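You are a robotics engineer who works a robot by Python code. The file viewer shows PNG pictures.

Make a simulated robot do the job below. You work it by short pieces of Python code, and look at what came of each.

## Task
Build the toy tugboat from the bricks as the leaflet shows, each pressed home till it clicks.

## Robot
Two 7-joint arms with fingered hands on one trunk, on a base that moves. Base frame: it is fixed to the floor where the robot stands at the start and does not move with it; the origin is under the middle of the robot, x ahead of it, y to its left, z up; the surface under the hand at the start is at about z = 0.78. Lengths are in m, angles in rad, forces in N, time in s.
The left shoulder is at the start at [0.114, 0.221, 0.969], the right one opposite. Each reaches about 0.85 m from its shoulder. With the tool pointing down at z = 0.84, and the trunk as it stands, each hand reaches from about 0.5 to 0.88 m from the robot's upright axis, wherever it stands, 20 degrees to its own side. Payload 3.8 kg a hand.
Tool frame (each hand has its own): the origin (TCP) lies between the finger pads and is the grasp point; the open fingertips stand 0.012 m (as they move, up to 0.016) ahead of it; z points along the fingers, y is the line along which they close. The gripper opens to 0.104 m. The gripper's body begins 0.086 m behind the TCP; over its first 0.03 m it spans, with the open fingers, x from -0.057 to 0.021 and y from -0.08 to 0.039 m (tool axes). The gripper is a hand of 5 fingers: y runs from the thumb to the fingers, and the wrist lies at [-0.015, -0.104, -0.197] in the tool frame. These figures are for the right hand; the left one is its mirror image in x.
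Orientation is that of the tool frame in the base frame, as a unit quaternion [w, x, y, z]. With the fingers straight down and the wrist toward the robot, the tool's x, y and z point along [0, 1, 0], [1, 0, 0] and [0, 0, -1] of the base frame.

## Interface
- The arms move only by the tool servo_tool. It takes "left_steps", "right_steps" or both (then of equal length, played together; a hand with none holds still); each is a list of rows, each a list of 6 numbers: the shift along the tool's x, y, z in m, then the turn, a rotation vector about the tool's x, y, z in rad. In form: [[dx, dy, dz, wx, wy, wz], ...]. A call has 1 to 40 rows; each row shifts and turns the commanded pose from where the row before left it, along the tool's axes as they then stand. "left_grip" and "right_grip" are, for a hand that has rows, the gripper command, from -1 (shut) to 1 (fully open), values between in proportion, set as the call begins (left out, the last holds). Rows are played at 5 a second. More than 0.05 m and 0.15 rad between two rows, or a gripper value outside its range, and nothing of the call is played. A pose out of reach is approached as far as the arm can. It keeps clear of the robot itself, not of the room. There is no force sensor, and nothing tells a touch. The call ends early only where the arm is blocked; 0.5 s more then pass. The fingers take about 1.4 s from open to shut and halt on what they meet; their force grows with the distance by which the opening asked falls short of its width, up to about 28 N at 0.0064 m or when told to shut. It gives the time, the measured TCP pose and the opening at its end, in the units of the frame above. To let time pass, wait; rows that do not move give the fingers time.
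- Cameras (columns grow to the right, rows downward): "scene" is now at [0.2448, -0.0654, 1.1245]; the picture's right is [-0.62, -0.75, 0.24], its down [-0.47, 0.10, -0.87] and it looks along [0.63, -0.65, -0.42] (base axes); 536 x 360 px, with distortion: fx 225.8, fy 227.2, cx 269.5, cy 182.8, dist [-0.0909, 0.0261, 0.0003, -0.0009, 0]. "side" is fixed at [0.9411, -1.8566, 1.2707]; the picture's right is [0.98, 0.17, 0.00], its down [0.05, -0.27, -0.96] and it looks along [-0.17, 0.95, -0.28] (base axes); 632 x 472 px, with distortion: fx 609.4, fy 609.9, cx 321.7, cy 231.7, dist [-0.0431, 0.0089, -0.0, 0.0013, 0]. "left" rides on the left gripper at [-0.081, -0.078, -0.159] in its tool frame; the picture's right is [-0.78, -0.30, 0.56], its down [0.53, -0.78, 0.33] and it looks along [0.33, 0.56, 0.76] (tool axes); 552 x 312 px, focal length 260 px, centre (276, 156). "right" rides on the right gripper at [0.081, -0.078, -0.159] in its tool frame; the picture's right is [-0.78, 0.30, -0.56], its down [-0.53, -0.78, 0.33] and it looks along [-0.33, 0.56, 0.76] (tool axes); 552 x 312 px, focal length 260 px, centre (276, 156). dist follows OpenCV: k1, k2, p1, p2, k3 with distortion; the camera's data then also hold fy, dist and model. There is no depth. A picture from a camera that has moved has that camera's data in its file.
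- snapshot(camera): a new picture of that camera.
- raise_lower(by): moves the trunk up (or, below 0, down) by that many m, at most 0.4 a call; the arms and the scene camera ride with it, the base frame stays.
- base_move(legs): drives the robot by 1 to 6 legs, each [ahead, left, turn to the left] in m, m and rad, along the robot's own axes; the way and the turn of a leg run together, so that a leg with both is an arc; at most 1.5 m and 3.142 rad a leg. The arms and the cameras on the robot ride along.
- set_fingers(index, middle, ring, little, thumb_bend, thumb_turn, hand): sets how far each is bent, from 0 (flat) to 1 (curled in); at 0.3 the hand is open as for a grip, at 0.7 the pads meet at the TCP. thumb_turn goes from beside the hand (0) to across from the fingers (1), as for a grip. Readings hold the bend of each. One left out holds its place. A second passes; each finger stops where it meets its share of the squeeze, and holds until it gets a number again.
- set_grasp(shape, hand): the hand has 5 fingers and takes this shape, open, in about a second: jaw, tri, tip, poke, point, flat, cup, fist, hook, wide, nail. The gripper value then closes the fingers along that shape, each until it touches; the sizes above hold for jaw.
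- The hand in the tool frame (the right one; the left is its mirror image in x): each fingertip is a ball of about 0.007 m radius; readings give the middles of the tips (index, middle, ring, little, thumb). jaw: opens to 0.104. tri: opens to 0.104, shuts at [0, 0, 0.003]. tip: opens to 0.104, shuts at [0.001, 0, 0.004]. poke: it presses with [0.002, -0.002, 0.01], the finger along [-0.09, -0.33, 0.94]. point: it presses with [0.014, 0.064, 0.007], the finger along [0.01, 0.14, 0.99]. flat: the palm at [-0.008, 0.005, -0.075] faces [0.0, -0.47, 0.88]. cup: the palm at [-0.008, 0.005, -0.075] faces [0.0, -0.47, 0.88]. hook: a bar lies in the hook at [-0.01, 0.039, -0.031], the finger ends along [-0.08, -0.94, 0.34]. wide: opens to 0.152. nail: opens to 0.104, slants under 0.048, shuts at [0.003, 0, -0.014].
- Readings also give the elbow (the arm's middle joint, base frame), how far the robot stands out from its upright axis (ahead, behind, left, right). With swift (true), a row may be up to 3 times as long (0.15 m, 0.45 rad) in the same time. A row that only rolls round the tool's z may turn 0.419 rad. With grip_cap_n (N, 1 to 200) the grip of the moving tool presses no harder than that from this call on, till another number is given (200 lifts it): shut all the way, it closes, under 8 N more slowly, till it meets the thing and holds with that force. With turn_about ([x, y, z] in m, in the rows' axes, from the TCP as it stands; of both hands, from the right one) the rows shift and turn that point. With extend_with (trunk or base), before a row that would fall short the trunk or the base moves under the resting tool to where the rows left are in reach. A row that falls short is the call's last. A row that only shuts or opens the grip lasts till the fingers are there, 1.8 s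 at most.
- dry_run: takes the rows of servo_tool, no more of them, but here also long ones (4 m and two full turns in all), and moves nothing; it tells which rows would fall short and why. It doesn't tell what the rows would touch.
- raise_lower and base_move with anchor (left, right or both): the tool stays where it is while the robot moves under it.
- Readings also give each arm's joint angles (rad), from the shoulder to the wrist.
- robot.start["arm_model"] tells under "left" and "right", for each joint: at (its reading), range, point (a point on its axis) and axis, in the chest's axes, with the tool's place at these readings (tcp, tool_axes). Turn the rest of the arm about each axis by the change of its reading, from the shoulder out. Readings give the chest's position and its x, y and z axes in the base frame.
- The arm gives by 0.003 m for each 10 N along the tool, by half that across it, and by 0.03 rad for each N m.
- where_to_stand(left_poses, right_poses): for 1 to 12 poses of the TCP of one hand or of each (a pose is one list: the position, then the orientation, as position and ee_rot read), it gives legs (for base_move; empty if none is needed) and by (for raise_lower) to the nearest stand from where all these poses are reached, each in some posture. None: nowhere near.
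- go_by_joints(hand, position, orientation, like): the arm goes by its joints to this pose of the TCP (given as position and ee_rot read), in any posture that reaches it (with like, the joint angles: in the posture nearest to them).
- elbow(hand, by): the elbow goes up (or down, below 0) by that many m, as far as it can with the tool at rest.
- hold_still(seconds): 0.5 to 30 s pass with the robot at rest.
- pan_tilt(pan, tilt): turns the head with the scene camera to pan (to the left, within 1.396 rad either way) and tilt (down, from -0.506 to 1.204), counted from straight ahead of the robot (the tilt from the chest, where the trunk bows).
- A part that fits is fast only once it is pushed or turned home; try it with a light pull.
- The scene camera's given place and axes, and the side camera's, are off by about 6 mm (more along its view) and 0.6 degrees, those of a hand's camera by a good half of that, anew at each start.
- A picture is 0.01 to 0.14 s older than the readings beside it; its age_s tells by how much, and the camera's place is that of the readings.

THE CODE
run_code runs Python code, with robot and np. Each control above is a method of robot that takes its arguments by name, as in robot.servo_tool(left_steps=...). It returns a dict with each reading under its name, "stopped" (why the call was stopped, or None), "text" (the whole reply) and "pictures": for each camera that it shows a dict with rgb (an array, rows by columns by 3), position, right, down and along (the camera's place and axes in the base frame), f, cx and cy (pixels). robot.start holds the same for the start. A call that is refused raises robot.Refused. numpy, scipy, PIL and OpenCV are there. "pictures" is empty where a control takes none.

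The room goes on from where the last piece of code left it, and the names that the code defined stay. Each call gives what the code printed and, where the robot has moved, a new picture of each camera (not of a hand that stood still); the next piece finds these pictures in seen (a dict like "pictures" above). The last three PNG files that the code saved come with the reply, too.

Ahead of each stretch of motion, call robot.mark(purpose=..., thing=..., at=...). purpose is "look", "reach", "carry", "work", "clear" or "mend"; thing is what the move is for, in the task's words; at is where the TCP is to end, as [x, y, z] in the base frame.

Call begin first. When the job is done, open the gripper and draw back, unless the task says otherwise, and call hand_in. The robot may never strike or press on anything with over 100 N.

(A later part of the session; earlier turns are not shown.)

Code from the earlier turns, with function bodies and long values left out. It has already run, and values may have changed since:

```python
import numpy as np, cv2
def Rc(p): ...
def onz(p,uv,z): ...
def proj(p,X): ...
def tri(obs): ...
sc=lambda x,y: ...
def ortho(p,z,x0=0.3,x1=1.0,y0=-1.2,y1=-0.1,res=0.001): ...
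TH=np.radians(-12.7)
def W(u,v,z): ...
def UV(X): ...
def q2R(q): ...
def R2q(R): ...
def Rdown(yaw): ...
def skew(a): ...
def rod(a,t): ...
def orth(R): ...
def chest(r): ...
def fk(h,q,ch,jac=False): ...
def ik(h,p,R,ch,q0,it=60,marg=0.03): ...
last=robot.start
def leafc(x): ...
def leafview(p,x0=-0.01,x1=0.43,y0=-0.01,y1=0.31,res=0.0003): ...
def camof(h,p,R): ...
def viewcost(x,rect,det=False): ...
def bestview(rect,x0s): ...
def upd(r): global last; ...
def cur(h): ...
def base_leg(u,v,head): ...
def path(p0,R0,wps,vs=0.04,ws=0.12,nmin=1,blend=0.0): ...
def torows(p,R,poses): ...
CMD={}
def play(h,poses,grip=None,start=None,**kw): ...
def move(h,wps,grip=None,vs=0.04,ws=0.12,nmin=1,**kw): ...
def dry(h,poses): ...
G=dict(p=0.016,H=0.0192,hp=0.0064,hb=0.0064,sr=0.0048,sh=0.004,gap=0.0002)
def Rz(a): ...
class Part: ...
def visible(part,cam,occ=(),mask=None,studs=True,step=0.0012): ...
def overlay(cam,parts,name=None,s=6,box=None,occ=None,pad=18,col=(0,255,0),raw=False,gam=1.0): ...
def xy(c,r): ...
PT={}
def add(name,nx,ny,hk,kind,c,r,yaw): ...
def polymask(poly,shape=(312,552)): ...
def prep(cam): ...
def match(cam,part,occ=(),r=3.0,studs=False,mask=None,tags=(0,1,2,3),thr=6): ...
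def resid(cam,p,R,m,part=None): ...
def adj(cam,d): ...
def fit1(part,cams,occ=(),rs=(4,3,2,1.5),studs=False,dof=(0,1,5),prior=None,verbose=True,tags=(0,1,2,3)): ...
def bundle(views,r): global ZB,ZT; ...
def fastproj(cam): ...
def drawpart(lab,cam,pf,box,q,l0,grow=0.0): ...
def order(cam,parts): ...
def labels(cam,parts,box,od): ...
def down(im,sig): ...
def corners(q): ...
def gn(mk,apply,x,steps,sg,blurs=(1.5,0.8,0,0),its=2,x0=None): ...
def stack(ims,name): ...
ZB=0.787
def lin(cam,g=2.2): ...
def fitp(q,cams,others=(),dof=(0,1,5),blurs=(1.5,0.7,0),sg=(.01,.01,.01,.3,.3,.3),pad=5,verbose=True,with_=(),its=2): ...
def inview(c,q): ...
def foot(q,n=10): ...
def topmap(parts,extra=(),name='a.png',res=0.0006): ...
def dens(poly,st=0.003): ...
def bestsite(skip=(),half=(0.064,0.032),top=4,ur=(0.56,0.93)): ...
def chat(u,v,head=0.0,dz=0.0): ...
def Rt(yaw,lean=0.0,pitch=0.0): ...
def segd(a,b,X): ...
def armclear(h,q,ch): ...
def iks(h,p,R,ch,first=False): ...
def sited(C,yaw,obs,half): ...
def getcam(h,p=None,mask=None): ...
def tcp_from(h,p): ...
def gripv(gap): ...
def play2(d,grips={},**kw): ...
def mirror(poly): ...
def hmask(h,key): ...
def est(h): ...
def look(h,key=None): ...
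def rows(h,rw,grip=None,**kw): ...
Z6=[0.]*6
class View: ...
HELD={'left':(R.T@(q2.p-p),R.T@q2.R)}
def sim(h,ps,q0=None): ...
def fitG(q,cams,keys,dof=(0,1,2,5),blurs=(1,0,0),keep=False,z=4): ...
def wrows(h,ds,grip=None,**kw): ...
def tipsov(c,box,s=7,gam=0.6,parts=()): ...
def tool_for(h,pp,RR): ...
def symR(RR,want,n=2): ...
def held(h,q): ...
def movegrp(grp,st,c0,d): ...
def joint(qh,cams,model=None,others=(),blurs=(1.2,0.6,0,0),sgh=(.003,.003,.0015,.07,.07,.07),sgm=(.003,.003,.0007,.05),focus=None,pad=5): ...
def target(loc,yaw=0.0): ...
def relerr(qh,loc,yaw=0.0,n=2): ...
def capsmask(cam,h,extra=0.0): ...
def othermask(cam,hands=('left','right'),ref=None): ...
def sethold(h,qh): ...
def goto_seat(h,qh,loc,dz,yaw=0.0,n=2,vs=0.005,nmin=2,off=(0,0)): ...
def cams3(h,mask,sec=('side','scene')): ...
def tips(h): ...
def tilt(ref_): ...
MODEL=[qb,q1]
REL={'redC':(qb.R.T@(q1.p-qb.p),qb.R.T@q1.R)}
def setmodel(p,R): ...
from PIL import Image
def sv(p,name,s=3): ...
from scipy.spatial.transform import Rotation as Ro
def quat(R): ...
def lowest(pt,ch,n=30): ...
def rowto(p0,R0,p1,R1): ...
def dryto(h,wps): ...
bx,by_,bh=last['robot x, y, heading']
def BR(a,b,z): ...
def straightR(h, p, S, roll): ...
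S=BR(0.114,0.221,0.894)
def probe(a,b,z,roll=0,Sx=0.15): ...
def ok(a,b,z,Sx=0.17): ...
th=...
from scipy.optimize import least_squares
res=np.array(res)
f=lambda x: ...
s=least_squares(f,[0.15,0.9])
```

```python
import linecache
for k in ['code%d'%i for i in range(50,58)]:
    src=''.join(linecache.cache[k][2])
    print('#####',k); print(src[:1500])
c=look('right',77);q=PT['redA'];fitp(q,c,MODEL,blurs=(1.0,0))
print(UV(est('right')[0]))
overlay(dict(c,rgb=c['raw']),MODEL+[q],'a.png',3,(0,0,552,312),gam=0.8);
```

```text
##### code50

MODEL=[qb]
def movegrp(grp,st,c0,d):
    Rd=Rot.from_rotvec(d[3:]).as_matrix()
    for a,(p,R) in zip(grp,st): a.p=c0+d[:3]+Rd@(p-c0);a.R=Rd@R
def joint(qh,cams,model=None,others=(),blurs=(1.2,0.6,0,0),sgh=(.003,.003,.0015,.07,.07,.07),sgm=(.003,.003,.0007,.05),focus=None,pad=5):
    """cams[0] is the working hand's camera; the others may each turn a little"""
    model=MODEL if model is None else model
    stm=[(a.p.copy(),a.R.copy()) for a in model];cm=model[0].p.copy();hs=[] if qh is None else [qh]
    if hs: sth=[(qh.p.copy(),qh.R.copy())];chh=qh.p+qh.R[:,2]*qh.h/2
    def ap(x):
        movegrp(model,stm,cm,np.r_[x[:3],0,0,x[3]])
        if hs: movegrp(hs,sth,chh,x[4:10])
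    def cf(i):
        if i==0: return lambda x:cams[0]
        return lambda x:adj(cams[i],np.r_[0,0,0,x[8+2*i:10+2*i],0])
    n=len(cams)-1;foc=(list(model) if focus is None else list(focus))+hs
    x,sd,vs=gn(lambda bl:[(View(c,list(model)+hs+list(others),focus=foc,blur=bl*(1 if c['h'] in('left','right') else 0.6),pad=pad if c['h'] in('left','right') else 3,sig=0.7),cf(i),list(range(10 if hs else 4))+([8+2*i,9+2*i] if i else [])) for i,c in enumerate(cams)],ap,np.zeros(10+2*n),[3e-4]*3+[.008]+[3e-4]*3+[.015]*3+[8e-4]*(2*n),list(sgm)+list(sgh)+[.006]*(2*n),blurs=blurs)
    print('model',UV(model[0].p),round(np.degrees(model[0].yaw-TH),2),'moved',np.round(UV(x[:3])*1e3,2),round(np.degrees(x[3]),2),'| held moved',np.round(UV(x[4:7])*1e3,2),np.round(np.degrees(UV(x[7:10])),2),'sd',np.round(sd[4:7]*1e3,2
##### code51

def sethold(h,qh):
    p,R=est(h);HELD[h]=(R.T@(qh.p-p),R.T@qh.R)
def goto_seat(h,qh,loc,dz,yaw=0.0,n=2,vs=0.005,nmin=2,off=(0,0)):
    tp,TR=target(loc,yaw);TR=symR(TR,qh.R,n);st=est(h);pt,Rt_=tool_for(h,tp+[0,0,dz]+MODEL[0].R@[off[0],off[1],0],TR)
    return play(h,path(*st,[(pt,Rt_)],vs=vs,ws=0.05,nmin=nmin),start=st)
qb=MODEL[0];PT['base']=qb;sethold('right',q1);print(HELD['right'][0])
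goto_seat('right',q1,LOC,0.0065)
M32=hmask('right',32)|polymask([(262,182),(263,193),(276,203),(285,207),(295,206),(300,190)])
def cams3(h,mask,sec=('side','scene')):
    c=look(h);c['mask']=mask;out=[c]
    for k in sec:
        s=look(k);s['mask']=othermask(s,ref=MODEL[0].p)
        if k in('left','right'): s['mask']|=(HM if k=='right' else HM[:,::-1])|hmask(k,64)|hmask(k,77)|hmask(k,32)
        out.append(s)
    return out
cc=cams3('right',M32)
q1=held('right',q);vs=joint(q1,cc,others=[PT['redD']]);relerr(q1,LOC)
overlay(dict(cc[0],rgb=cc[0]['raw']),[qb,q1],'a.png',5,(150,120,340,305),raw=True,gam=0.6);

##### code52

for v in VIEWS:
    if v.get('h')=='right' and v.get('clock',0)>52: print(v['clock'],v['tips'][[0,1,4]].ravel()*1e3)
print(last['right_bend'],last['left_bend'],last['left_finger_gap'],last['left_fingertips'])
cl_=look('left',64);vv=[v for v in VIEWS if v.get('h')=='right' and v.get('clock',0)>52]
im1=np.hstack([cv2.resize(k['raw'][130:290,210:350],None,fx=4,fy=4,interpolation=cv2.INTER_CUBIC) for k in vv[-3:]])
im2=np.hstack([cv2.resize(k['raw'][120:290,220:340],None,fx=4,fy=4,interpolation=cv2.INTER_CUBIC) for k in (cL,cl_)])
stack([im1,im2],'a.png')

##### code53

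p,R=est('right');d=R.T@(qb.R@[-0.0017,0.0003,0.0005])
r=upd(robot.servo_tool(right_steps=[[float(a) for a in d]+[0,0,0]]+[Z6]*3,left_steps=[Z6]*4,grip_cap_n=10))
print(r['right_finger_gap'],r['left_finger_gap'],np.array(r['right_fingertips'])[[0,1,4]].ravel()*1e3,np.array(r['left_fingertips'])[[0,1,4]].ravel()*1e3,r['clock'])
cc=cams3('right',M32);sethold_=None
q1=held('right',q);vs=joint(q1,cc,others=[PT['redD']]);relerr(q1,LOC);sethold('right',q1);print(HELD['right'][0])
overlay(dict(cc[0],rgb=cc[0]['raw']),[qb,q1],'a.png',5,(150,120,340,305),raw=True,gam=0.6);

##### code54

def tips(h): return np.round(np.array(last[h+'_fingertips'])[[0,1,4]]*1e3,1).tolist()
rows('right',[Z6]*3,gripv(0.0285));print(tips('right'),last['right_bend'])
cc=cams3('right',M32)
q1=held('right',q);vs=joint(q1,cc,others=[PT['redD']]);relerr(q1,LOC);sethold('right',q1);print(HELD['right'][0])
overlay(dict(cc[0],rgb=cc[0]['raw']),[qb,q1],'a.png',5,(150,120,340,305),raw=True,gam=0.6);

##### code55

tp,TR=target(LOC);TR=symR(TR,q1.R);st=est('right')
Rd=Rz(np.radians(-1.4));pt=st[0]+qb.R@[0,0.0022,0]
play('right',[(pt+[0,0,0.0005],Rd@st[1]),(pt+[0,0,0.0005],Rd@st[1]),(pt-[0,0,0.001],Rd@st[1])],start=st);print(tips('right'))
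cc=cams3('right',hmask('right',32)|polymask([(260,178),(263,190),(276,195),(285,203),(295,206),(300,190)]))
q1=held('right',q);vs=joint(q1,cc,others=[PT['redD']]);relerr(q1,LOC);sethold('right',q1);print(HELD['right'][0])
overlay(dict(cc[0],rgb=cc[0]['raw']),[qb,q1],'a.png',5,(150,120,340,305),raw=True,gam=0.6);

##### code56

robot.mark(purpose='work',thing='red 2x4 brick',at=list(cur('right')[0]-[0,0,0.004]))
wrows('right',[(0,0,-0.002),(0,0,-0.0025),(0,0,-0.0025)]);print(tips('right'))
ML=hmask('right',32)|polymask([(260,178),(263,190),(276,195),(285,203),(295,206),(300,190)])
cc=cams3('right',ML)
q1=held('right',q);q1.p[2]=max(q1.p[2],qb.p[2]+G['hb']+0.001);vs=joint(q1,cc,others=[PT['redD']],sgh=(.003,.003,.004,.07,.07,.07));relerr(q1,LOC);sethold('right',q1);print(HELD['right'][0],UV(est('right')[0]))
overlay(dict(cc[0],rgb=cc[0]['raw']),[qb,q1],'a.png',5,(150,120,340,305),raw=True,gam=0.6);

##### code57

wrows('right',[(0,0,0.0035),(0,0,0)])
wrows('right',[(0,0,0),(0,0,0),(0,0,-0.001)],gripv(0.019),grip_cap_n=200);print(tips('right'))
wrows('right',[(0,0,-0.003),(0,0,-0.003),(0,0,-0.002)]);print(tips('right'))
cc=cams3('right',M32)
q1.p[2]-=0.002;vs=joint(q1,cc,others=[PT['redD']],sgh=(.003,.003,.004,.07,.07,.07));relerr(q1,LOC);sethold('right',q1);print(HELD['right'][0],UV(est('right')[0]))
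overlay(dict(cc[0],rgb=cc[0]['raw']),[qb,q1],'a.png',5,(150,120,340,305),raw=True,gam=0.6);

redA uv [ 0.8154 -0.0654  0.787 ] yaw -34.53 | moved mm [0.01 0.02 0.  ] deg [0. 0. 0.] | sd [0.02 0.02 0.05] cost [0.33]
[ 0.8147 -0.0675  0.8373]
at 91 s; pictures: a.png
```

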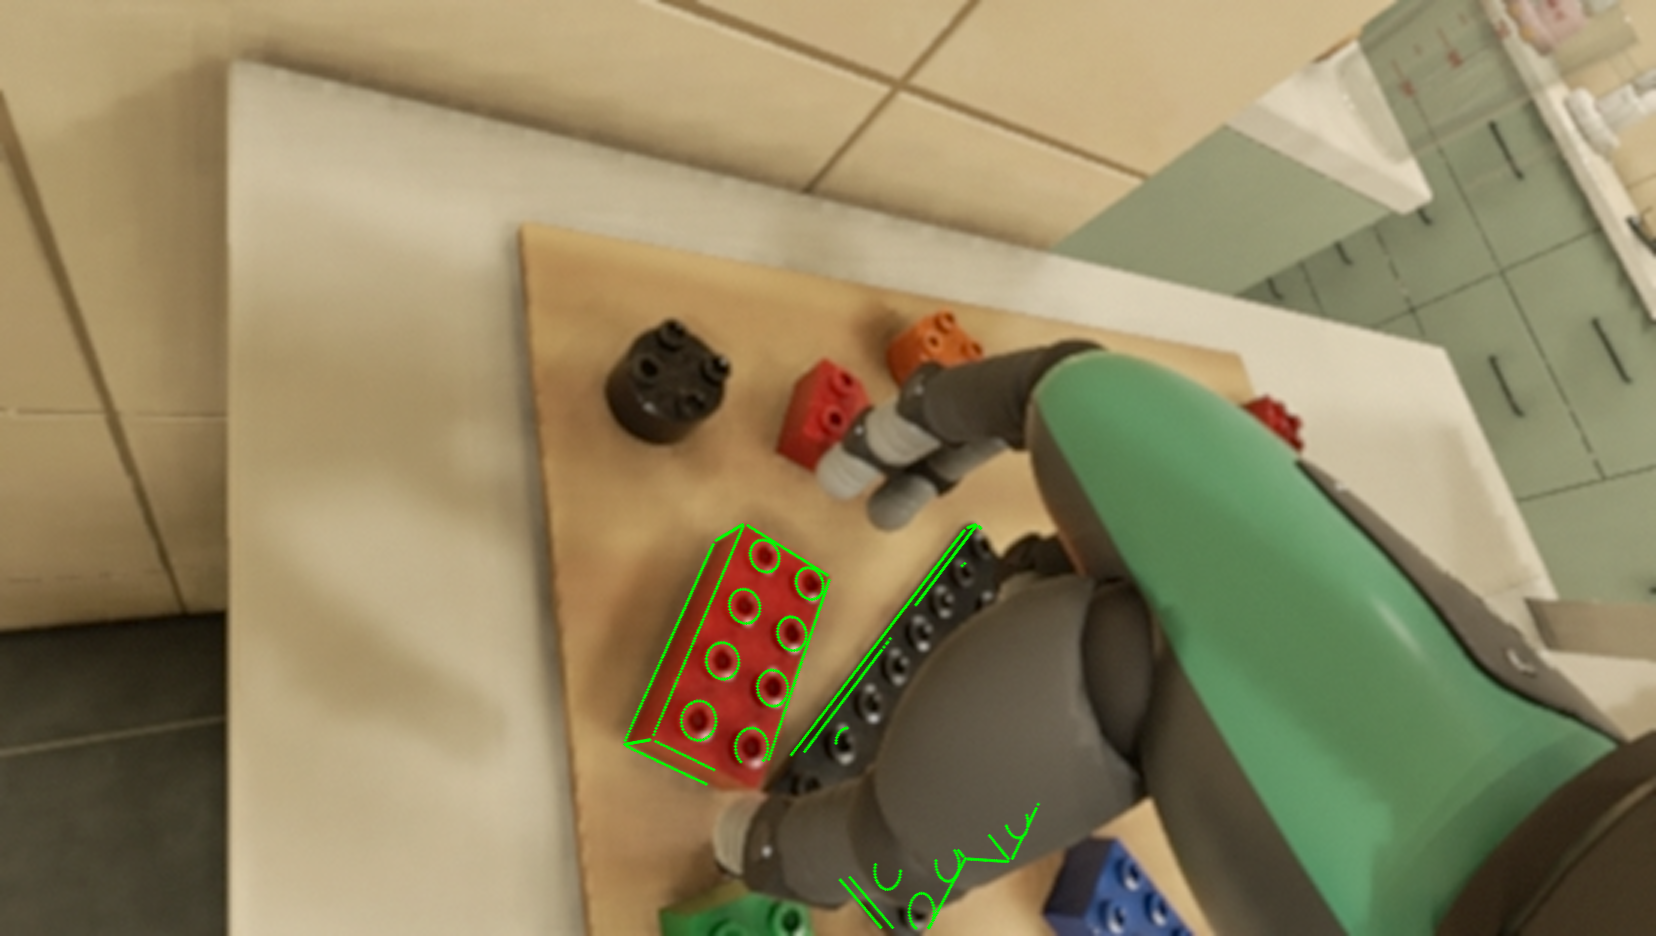

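```python
Rg=Rt(np.degrees(q.yaw-TH));pg=q.p+[0,0,0.0165];st=est('right')
robot.mark(purpose='reach',thing='red 2x4 brick',at=list(pg))
r=play('right',path(*st,[(pg+[0,0,0.016],Rg),(pg,Rg)],vs=0.012,nmin=4),start=st)
c=look('right',77);fitp(q,c,MODEL,blurs=(1,0));p,R=est('right');print('in tool',R.T@(q.p-p)*1e3,UV(r['right_elbow']))
d=R.T@(q.p+[0,0,0.0165]-p)
rows('right',[list(d)+[0,0,0],Z6,Z6],gripv(0.050));print(tips('right'))
c=look('right',64);q1=q.copy();fitp(q1,c,MODEL,dof=(0,1,3,4,5),blurs=(1,0));sethold('right',q1);print(HELD['right'])
overlay(dict(c,rgb=c['raw']),MODEL+[q1],'a.png',4,(140,100,400,312),gam=0.8);
```

```text
right at [ 0.817  -0.0637  0.804 ] err mm [1.6 1.6 0.5] deg [ 0.1  -0.35  0.3 ] gap 0.0758 t 92.0
redA uv [ 0.8149 -0.0656  0.787 ] yaw -34.46 | moved mm [-0.45 -0.24  0.  ] deg [0.   0.   0.06] | sd [0.02 0.02 0.05] cost [0.34]
in tool [-0.9636 -0.0854 16.5095] [ 0.5433 -0.2794  0.8996]
right at [ 0.8162 -0.0656  0.8071] gap 0.0532 t 94.0
[[9.0, 33.1, 4.0], [-8.4, 32.7, 3.8], [0.2, -37.2, 3.1]]
redA uv [ 0.8152 -0.0653  0.787 ] yaw -34.14 | moved mm [0.31 0.29 0.  ] deg [-0.54  0.02  0.32] | sd [0.05 0.04 0.1  0.13 0.06] cost [0.33]
(array([-0.0016, -0.0021,  0.0194]), array([[ 0.003 ,  0.9999,  0.0132],
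       [ 1.    , -0.003 ,  0.0001],
       [ 0.0001,  0.0132, -0.9999]]))
at 94 s; pictures: scene, right, side, a.png
```

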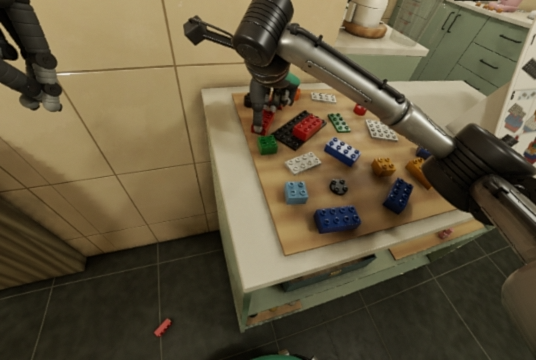

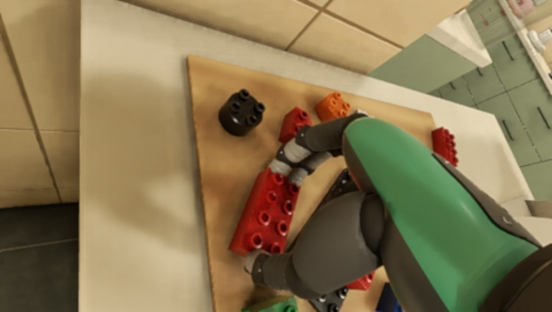

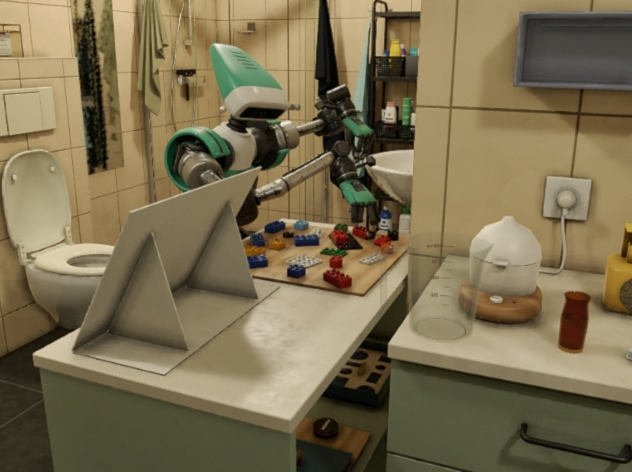

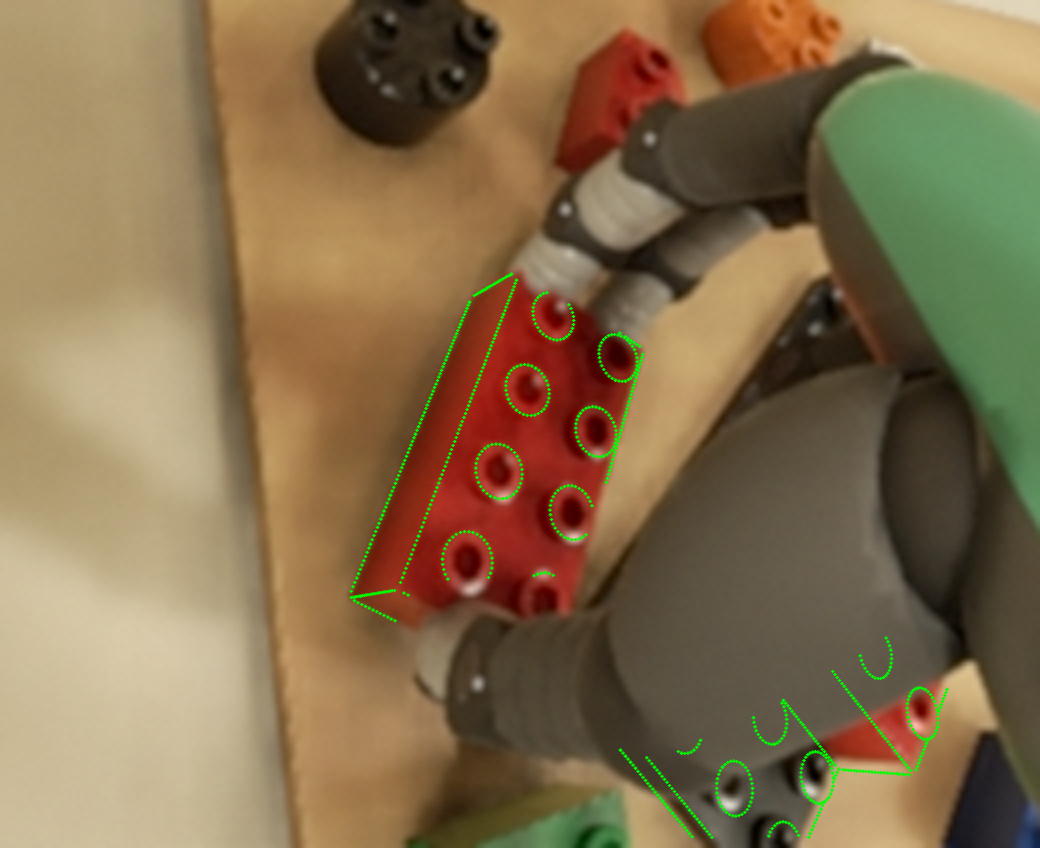

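```python
LOC=(0,-0.016,G['hb'])
tp,TR=target(LOC);TR=symR(TR,q1.R);st=est('right')
ph,Rh=tool_for('right',tp+[0,0,0.008]+MODEL[0].R@[0,-0.003,0],TR)
pm,Rm=tool_for('right',tp+[0,0,0.013]+MODEL[0].R@[0,-0.014,0],TR)
ps=path(*st,[(st[0]+[0,0,0.018],st[1]),(pm,Rm),(ph,Rh)],vs=0.012,ws=0.1);print(len(ps),sim('right',ps)[0][-1])
robot.mark(purpose='carry',thing='red 2x4 brick',at=list(ph-[0,0,0.004]))
r=play('right',ps,start=st);print(tips('right'),UV(r['right_elbow']))
M64=hmask('right',64)
cc=cams3('right',M64)
q1=held('right',q);vs=joint(q1,cc,sgh=(.003,.003,.003,.07,.07,.07));relerr(q1,LOC);sethold('right',q1);print(HELD['right'][0])
overlay(dict(cc[0],rgb=cc[0]['raw']),MODEL+[q1],'a.png',4,(170,110,380,312),raw=True,gam=0.7);
```

```text
10 [ 0.      0.147   0.2947  0.5311 -0.3074  0.9466]
right at [ 0.8032 -0.133   0.8203] err mm [-1.9  1.  -0.5] deg [-0.39  0.27  0.33] gap 0.051 t 97.6
[[9.1, 30.7, 3.9], [-8.4, 32.7, 3.8], [-0.1, -36.1, 2.7]] [ 0.5309 -0.309   0.9588]
model [ 0.7879 -0.1416  0.7878] 124.39 moved [0.89 1.92 0.75] 0.52 | held moved [-0.03  0.78  0.28] [ 0.12 -0.33  0.24] sd [0.03 0.07 0.11] [0.11 0.1  0.07] cams [-0.7 -0.  -2.6  1.4] [0.45, 0.64, 0.34]
redA vs seat (model axes) mm [-0.76  0.38  5.69] deg [-0.11  0.14 -0.13]
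[-0.0011 -0.0028  0.0191]
at 98 s; pictures: scene, right, side, a.png
```

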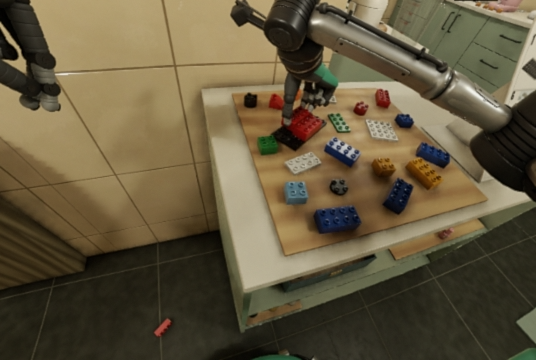

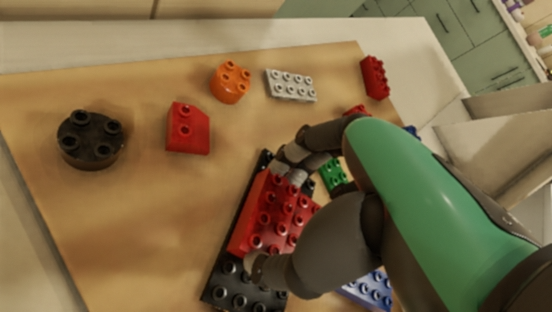

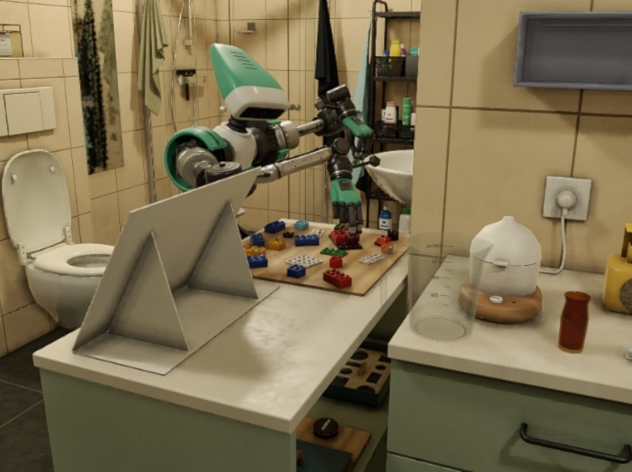

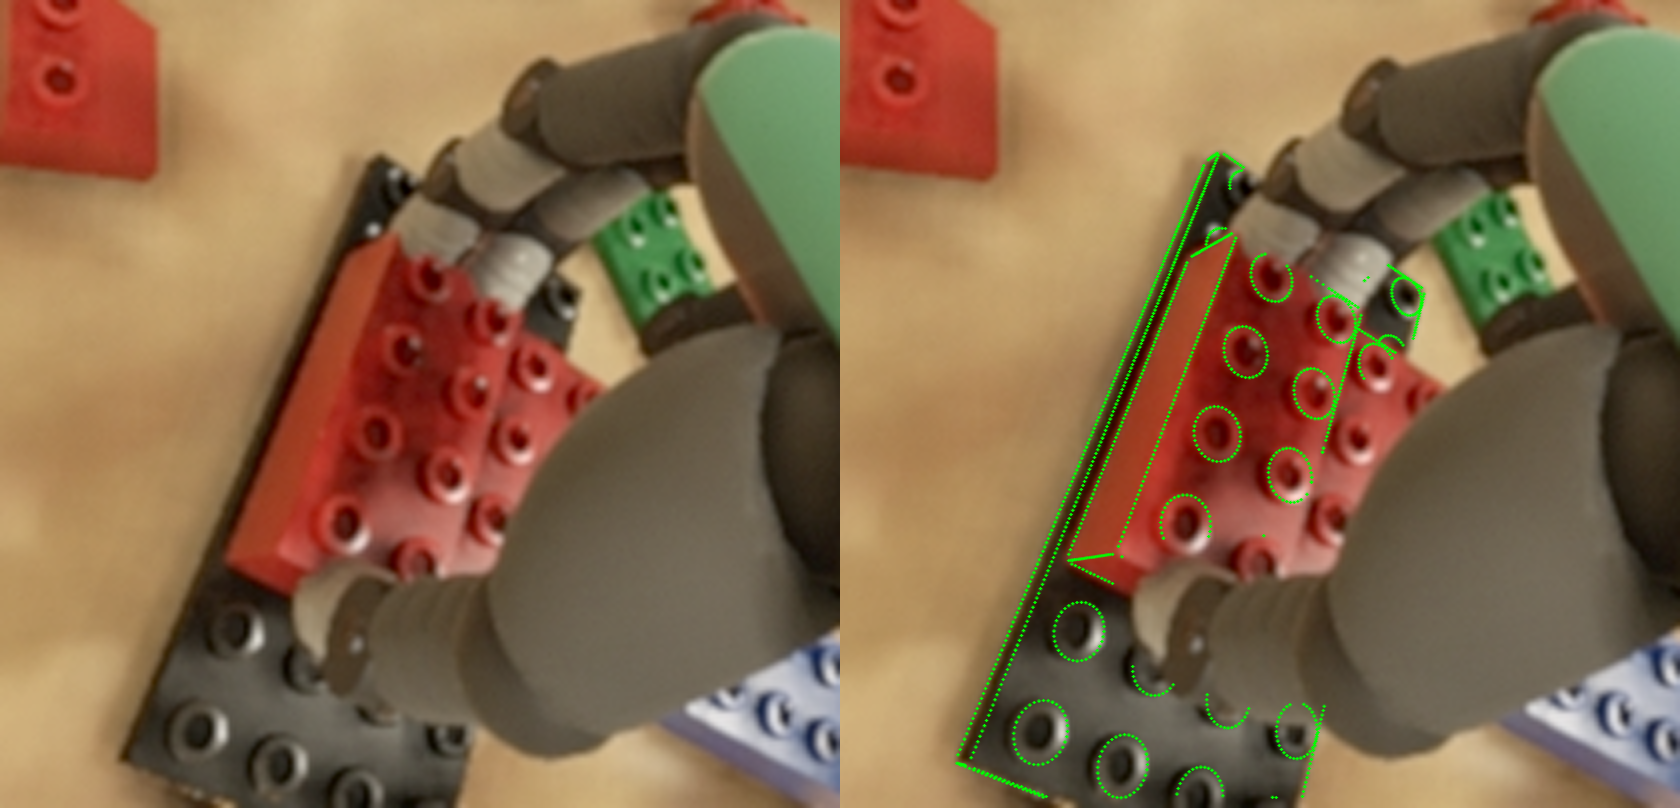

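```python
def lower(h,qh,loc,dz,yaw=0.0,n=2,off=(0,0),k=3):
    """first sideways and turn, then down, in one call"""
    tp,TR=target(loc,yaw);TR=symR(TR,qh.R,n);st=est(h);pt,Rt_=tool_for(h,tp+[0,0,dz]+MODEL[0].R@[off[0],off[1],0],TR)
    ps=[(np.r_[pt[:2],st[0][2]+(pt[2]-st[0][2])*f],Rt_) for f in ([0,0.5,1] if k==3 else [0,0.15,0.6,1])]
    return play(h,ps,start=st)
lower('right',q1,LOC,0.0025,off=(0,-0.0001));print(tips('right'))
cc=cams3('right',M64)
q1=held('right',q);vs=joint(q1,cc,sgh=(.003,.003,.003,.07,.07,.07));relerr(q1,LOC);sethold('right',q1);print(HELD['right'][0])
overlay(dict(cc[0],rgb=cc[0]['raw']),MODEL+[q1],'a.png',4,(170,110,380,312),raw=True,gam=0.7);
```

```text
right at [ 0.8031 -0.1333  0.818 ] err mm [-0.5  1.   2.3] deg [-0.15  0.24 -0.07] gap 0.0518 t 98.7
[[8.6, 31.4, 4.6], [-8.4, 32.2, 4.2], [-0.1, -36.1, 2.7]]
model [ 0.788  -0.1395  0.7884] 123.39 moved [0.12 2.06 0.61] -1.0 | held moved [ 0.21 -0.43 -1.64] [ 0.01 -0.39 -0.82] sd [0.03 0.08 0.12] [0.12 0.11 0.07] cams [-0.   0.3 -1.8 -1.8] [0.41, 0.69, 0.35]
redA vs seat (model axes) mm [-0.56  0.32  2.93] deg [-0.11 -0.    0.12]
[-0.0011 -0.0023  0.0207]
at 99 s; pictures: scene, side, a.png
```

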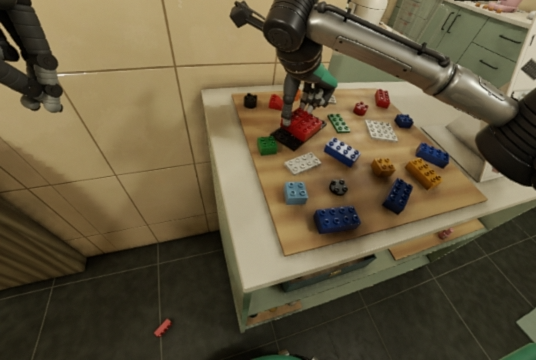

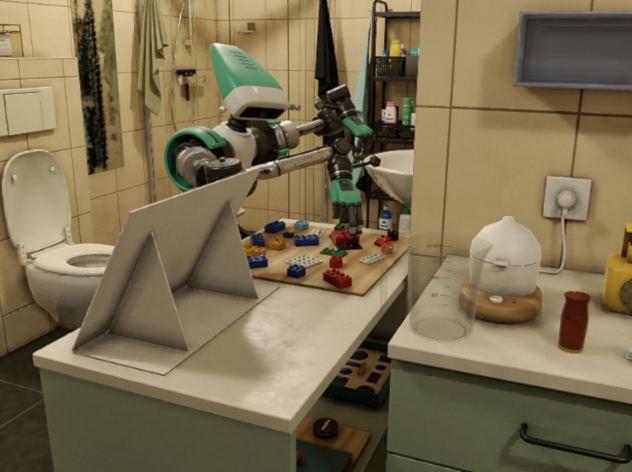

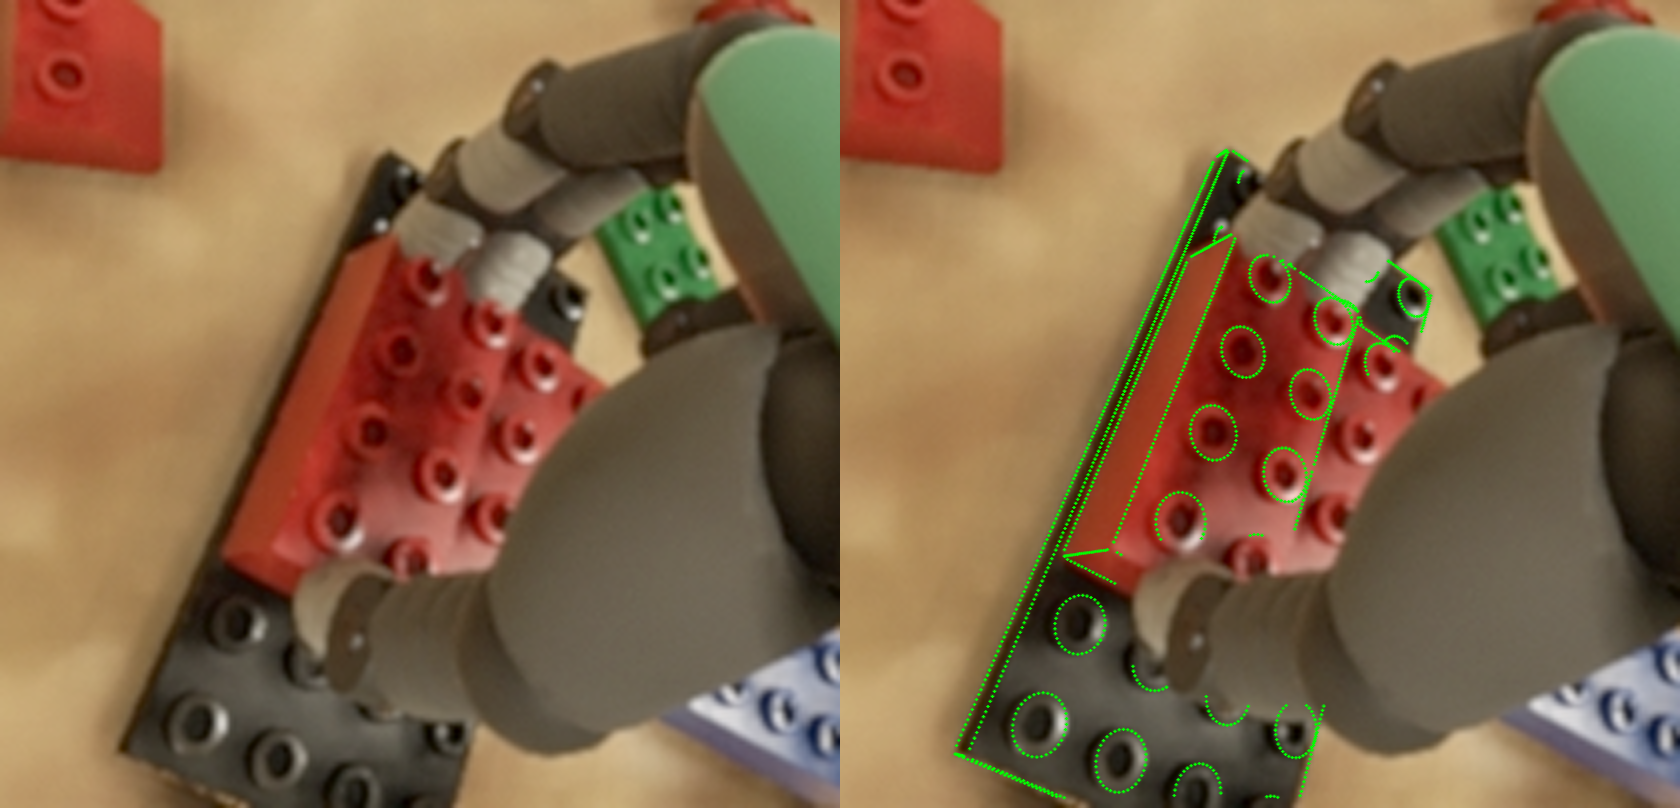

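```python
def press(h,qh,loc,yaw=0.0,opengap=0.072,depth=0.004,off=(0,0),gap=0.0005,rise=0.0215,Rp=None,**kw):
    tp,TR=target(loc,yaw);top=ZB+loc[2]+qh.h
    st=est(h);Rp=st[1] if Rp is None else Rp
    pc=np.r_[(tp+MODEL[0].R@[off[0],off[1],0])[:2],top+rise]
    robot.mark(purpose='work',thing=THING.get(qh.name,qh.name),at=[float(pc[0]),float(pc[1]),float(top+0.012)])
    dz=pc[2]-st[0][2]
    play(h,[(st[0],st[1]),(st[0]+[0,0,0.15*dz],st[1]),(st[0]+[0,0,0.7*dz],st[1]),(pc,Rp)],gripv(opengap),start=st,**kw)
    st=est(h);zt=top-depth
    nw=int(np.ceil((opengap-gap)/0.104*1.4/0.2))
    zs=[top+rise]*max(1,nw-1)+list(np.linspace(top+rise,zt,7)[1:])+[zt]
    play(h,[(np.r_[pc[:2],z],Rp) for z in zs],gripv(gap),start=st)
    print('pressed: TCP over seated top %.1f mm, lag %.1f'%((est(h)[0][2]-top)*1e3,(est(h)[0][2]-zt)*1e3),tips(h))
THING={'redA':'red 2x4 brick','redB':'red 2x4 brick','redD':'red 2x4 brick','blueA':'blue 2x4 brick','blueB':'blue 2x4 brick','blueC':'blue 2x4 brick','blueD':'blue 2x4 brick','blue2':'blue 2x2 brick','whiteA':'white 2x4 plate','whiteB':'white 2x4 plate','white4':'white 4x4 plate','yel2':'yellow 2x2 brick','yel4':'yellow 2x4 brick','orange':'orange round brick','slope':'red slope brick','bround':'black round brick','lblue':'light blue 2x2 brick','gplate':'green 2x4 plate','rround':'red round brick','bplate':'black round plate'}
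ref=look('scene')['nom']
press('right',q1,LOC)
print('tilt',tilt(ref))
cc=cams3('right',hmask('right',0))
q1.p[2]-=0.002;vs=joint(q1,cc,sgh=(.003,.003,.004,.07,.07,.07));relerr(q1,LOC)
overlay(dict(cc[0],rgb=cc[0]['raw']),MODEL+[q1],'a.png',4,(170,110,380,312),raw=True,gam=0.7);
```

```text
right at [ 0.8012 -0.1305  0.8322] err mm [-0.2  0.3 -1.9] deg [-0.16 -0.16 -0.12] gap 0.0721 t 101.3
right at [ 0.8014 -0.1312  0.8255] err mm [ 0.  -0.5 16.9] deg [-0.28 -1.34 -0.24] gap 0.028 t 103.9
pressed: TCP over seated top 11.0 mm, lag 15.0 [[8.2, 25.8, 3.7], [-8.9, 14.2, 2.3], [0.1, -26.8, 3.1]]
tilt 0.9337089831960255
model [ 0.7877 -0.1381  0.7875] 123.26 moved [-0.34  1.42 -0.87] -0.14 | held moved [-0.36  1.97 -0.49] [ 1.48 -1.54 -0.11] sd [0.06 0.09 0.2 ] [0.22 0.21 0.11] cams [-0.5  0.6 -2.9 -3. ] [0.44, 0.67, 0.35]
redA vs seat (model axes) mm [ 0.01 -0.32  1.32] deg [-2.21 -0.39  0.14]
at 104 s; pictures: scene, right, side, a.png
```

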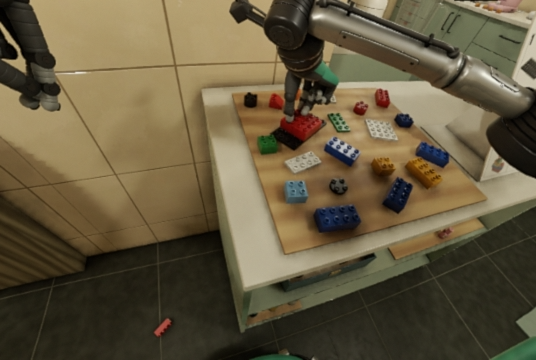

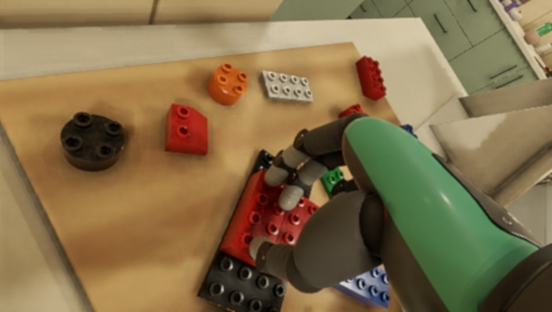

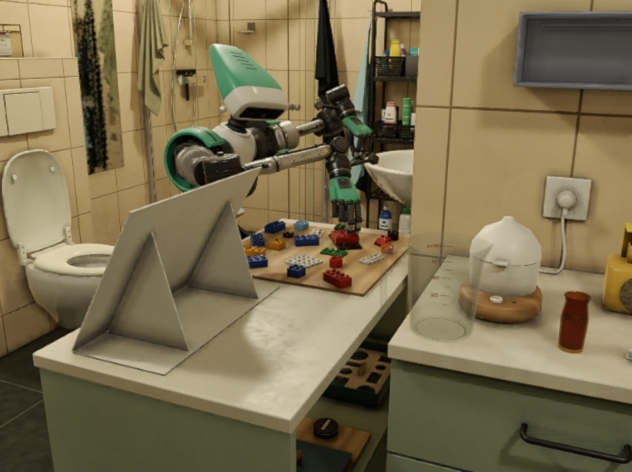

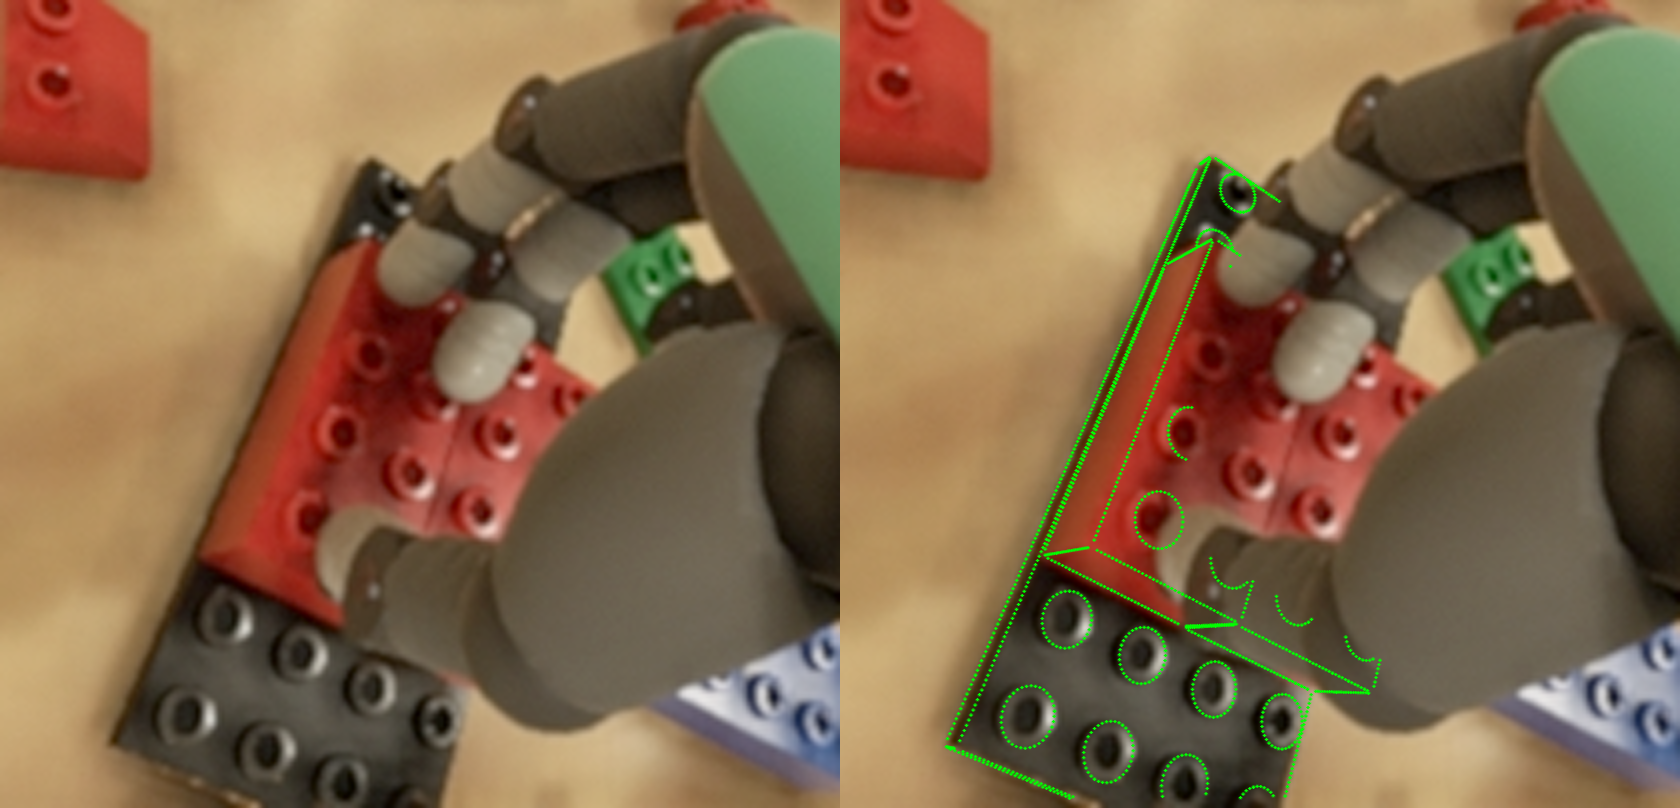

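```python
def automask(cam,h,grow=2):
    """own hand in its own camera, from the fingertip readings"""
    p,R=est(h);t=np.array(last[h+'_fingertips']);m=np.zeros(cam['rgb'].shape[:2],np.uint8);o=np.array(cam['position']);segs=[]
    for i in range(2):
        base=np.array([t[i][0],0.030,-0.08]);mid=np.array([t[i][0],0.034+0.5*t[i][1],-0.036]);dip=t[i]+(mid-t[i])*0.42+[0,0.002,0.001]
        segs+=[(t[i],dip,0.0075),(dip,mid,0.0085),(mid,base,0.010)]
    mid=np.array([0,-0.014+0.8*t[4][1],-0.03]);segs+=[(t[4],t[4]+(mid-t[4])*0.3,0.008),(t[4]+(mid-t[4])*0.3,mid,0.0105)]
    for a,b,r_ in segs:
        for s_ in np.linspace(0,1,12):
            X=p+R@(a+(b-a)*s_);d=(X-o)@cam['along'];uv=proj(cam,X)[0]
            cv2.circle(m,(int(uv[0]*8),int(uv[1]*8)),int(8*(r_/d*cam['f']+grow)),1,-1,cv2.LINE_8,3)
    body=[(551,240),(440,150),(365,110),(345,116),(340,150),(338,172),(345,190),(322,200),(303,220),(293,245),(285,262),(292,285),(310,297),(345,285),(372,268),(400,311),(551,311)]
    pm=polymask(body if h=='right' else mirror(body))
    return m.astype(bool)|pm
c=cc[0];c['mask']=automask(c,'right')
im=c['raw'].copy();im[c['mask']]=(im[c['mask']]*0.6+np.array([0,0,100])).astype(np.uint8)
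q1.p,TR=target(LOC);q1.R=symR(TR,q1.R)
qc=MODEL[1].copy()
vs=joint(q1,cc,sgh=(.001,.001,.004,.07,.07,.02));relerr(q1,LOC)
vs=joint(qc,cc,model=[MODEL[0]],others=[q1],sgh=(.001,.001,.004,.02,.02,.02));relerr(qc,(0,0.016,G['hb']))
Image.fromarray(cv2.resize(im[90:312,170:420],None,fx=4,fy=4,interpolation=cv2.INTER_CUBIC)).save('a.png')
```

```text
model [ 0.7878 -0.1381  0.7877] 123.29 moved [0.11 0.02 0.2 ] 0.04 | held moved [-0.   -0.29 -0.02] [-0.74  1.09  0.3 ] sd [0.05 0.07 0.15] [0.13 0.14 0.09] cams [-0.3  0.7 -2.4 -2.9] [0.43, 0.66, 0.36]
redA vs seat (model axes) mm [-0.21  0.48 -0.21] deg [1.32 0.02 0.27]
model [ 0.7877 -0.1382  0.7873] 123.36 moved [-0.06 -0.12 -0.41] 0.07 | held moved [-0.01  0.1   0.45] [ 0.58  0.22 -0.08] sd [0.08 0.08 0.1 ] [0.14 0.24 0.11] cams [-0.6  0.6 -2.8 -2.8] [0.42, 0.67, 0.34]
redC vs seat (model axes) mm [ 0.32 -0.08  0.66] deg [-0.14 -0.6  -0.18]
at 104 s; pictures: a.png
```

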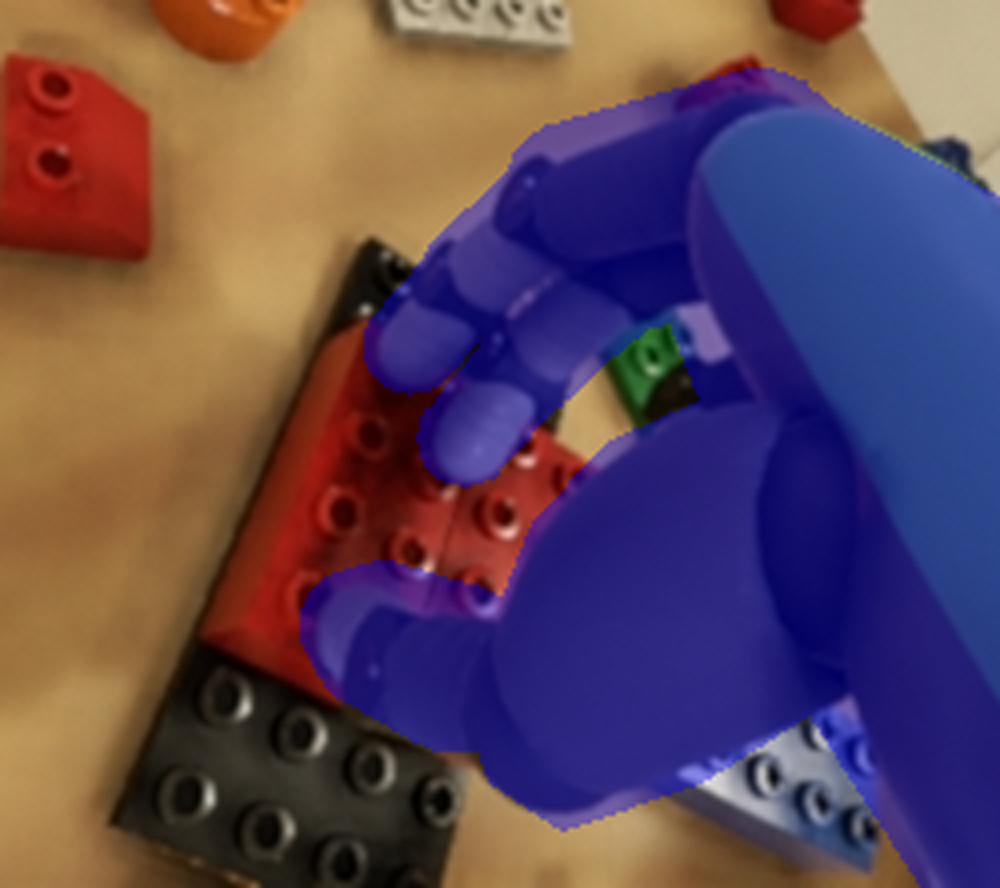

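```python
def addpart(qh,loc,yaw=0.0,n=2):
    qq=qh.copy();qq.p,TR=target(loc,yaw);qq.R=symR(TR,qh.R,n);b=MODEL[0]
    REL[qq.name]=(b.R.T@(qq.p-b.p),b.R.T@qq.R);PT[qq.name]=qq;MODEL.append(qq);setmodel(np.r_[b.p[:2],ZB],Rz(b.yaw))
addpart(q1,LOC)
def lookm(h):
    c=look(h);c['mask']=automask(c,h);return c
def cams(h,sec=('side','scene')):
    cc=cams3(h,None,sec);cc[0]['mask']=automask(cc[0],h);return cc
def show(c,parts,name='a.png',s=4,box=None,gam=0.7,raw=True):
    if box is None: box=(160,100,380,312) if c['h']=='right' else (172,100,392,312)
    overlay(dict(c,rgb=c['raw']),parts,name,s,box,raw=raw,gam=gam)
q=PT['redD'];Rg=Rt(np.degrees(q.yaw-TH));pg=q.p+[0,0,0.015]
st=(CMD['right'][0],CMD['right'][1])
ps=path(*st,[(st[0]+[0,0,0.045],st[1]),(W(0.83,-0.28,0.865),Rt(-45)),(pg+[0,0,0.036],Rg)]);s_,qq_=sim('right',ps);print(np.round(s_,3));dry('right',ps)
```

```text
[[ 0.     0.16   0.295  0.526 -0.309  0.985]
 [ 0.     0.164  0.289  0.528 -0.307  0.994]
 [ 0.     0.162  0.279  0.52  -0.316  0.996]
 [ 0.     0.161  0.254  0.503 -0.333  0.995]
 [ 0.     0.163  0.218  0.484 -0.35   0.994]
 [ 0.     0.164  0.185  0.467 -0.362  0.992]
 [ 0.     0.154  0.163  0.456 -0.369  0.99 ]
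 [ 0.     0.145  0.151  0.449 -0.374  0.988]
 [ 0.     0.125  0.139  0.446 -0.376  0.986]
 [ 0.     0.098  0.102  0.448 -0.375  0.984]
 [ 0.     0.077  0.078  0.453 -0.372  0.982]
 [ 0.     0.067  0.068  0.456 -0.37   0.981]]
every row is in reach
right fingertips at the last pose, as now bent (base frame): [[0.788, -0.622, 0.815], [0.768, -0.626, 0.817], [0.744, -0.623, 0.879], [0.735, -0.631, 0.885], [0.744, -0.592, 0.818]]
at 104 s; pictures: scene, side
```

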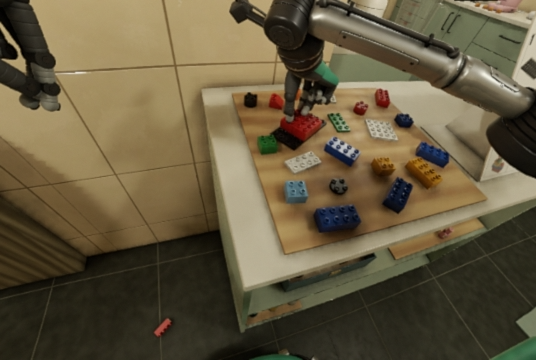

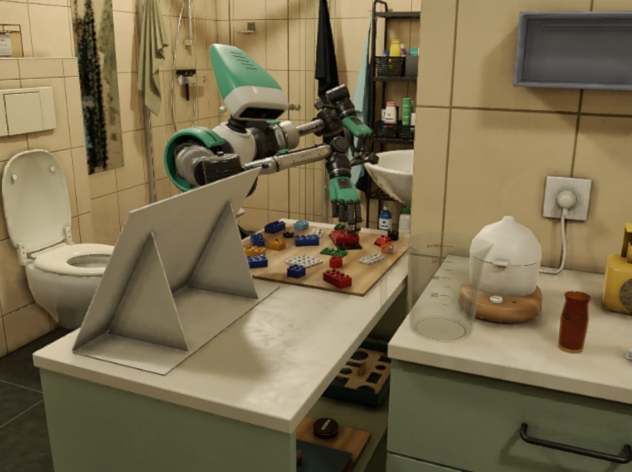

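```python
robot.mark(purpose='reach',thing='red 2x4 brick',at=list(pg))
r=play('right',ps,gripv(0.078),start=st);print(UV(r['right_elbow']))
c=lookm('right');fitp(q,c,blurs=(2.5,1.5,0.7,0))
for n in('blue2','rround','whiteB','white4'):
    if inview(c,PT[n]): fitp(PT[n].copy(),c,blurs=(1,0))
show(c,[q],s=3,box=(0,0,552,312),raw=False)
```

```text
right at [ 0.8781 -0.4291  0.8404] err mm [ 0.6 -2.2  2.4] deg [ 0.07 -0.09  0.06] gap 0.077 t 106.8
[ 0.4547 -0.3715  0.9873]
redD uv [ 0.8766 -0.4268  0.787 ] yaw -31.14 | moved mm [-0.97  0.1   0.  ] deg [0.   0.   0.33] | sd [0.02 0.02 0.05] cost [0.3]
at 107 s; pictures: scene, right, side, a.png
```

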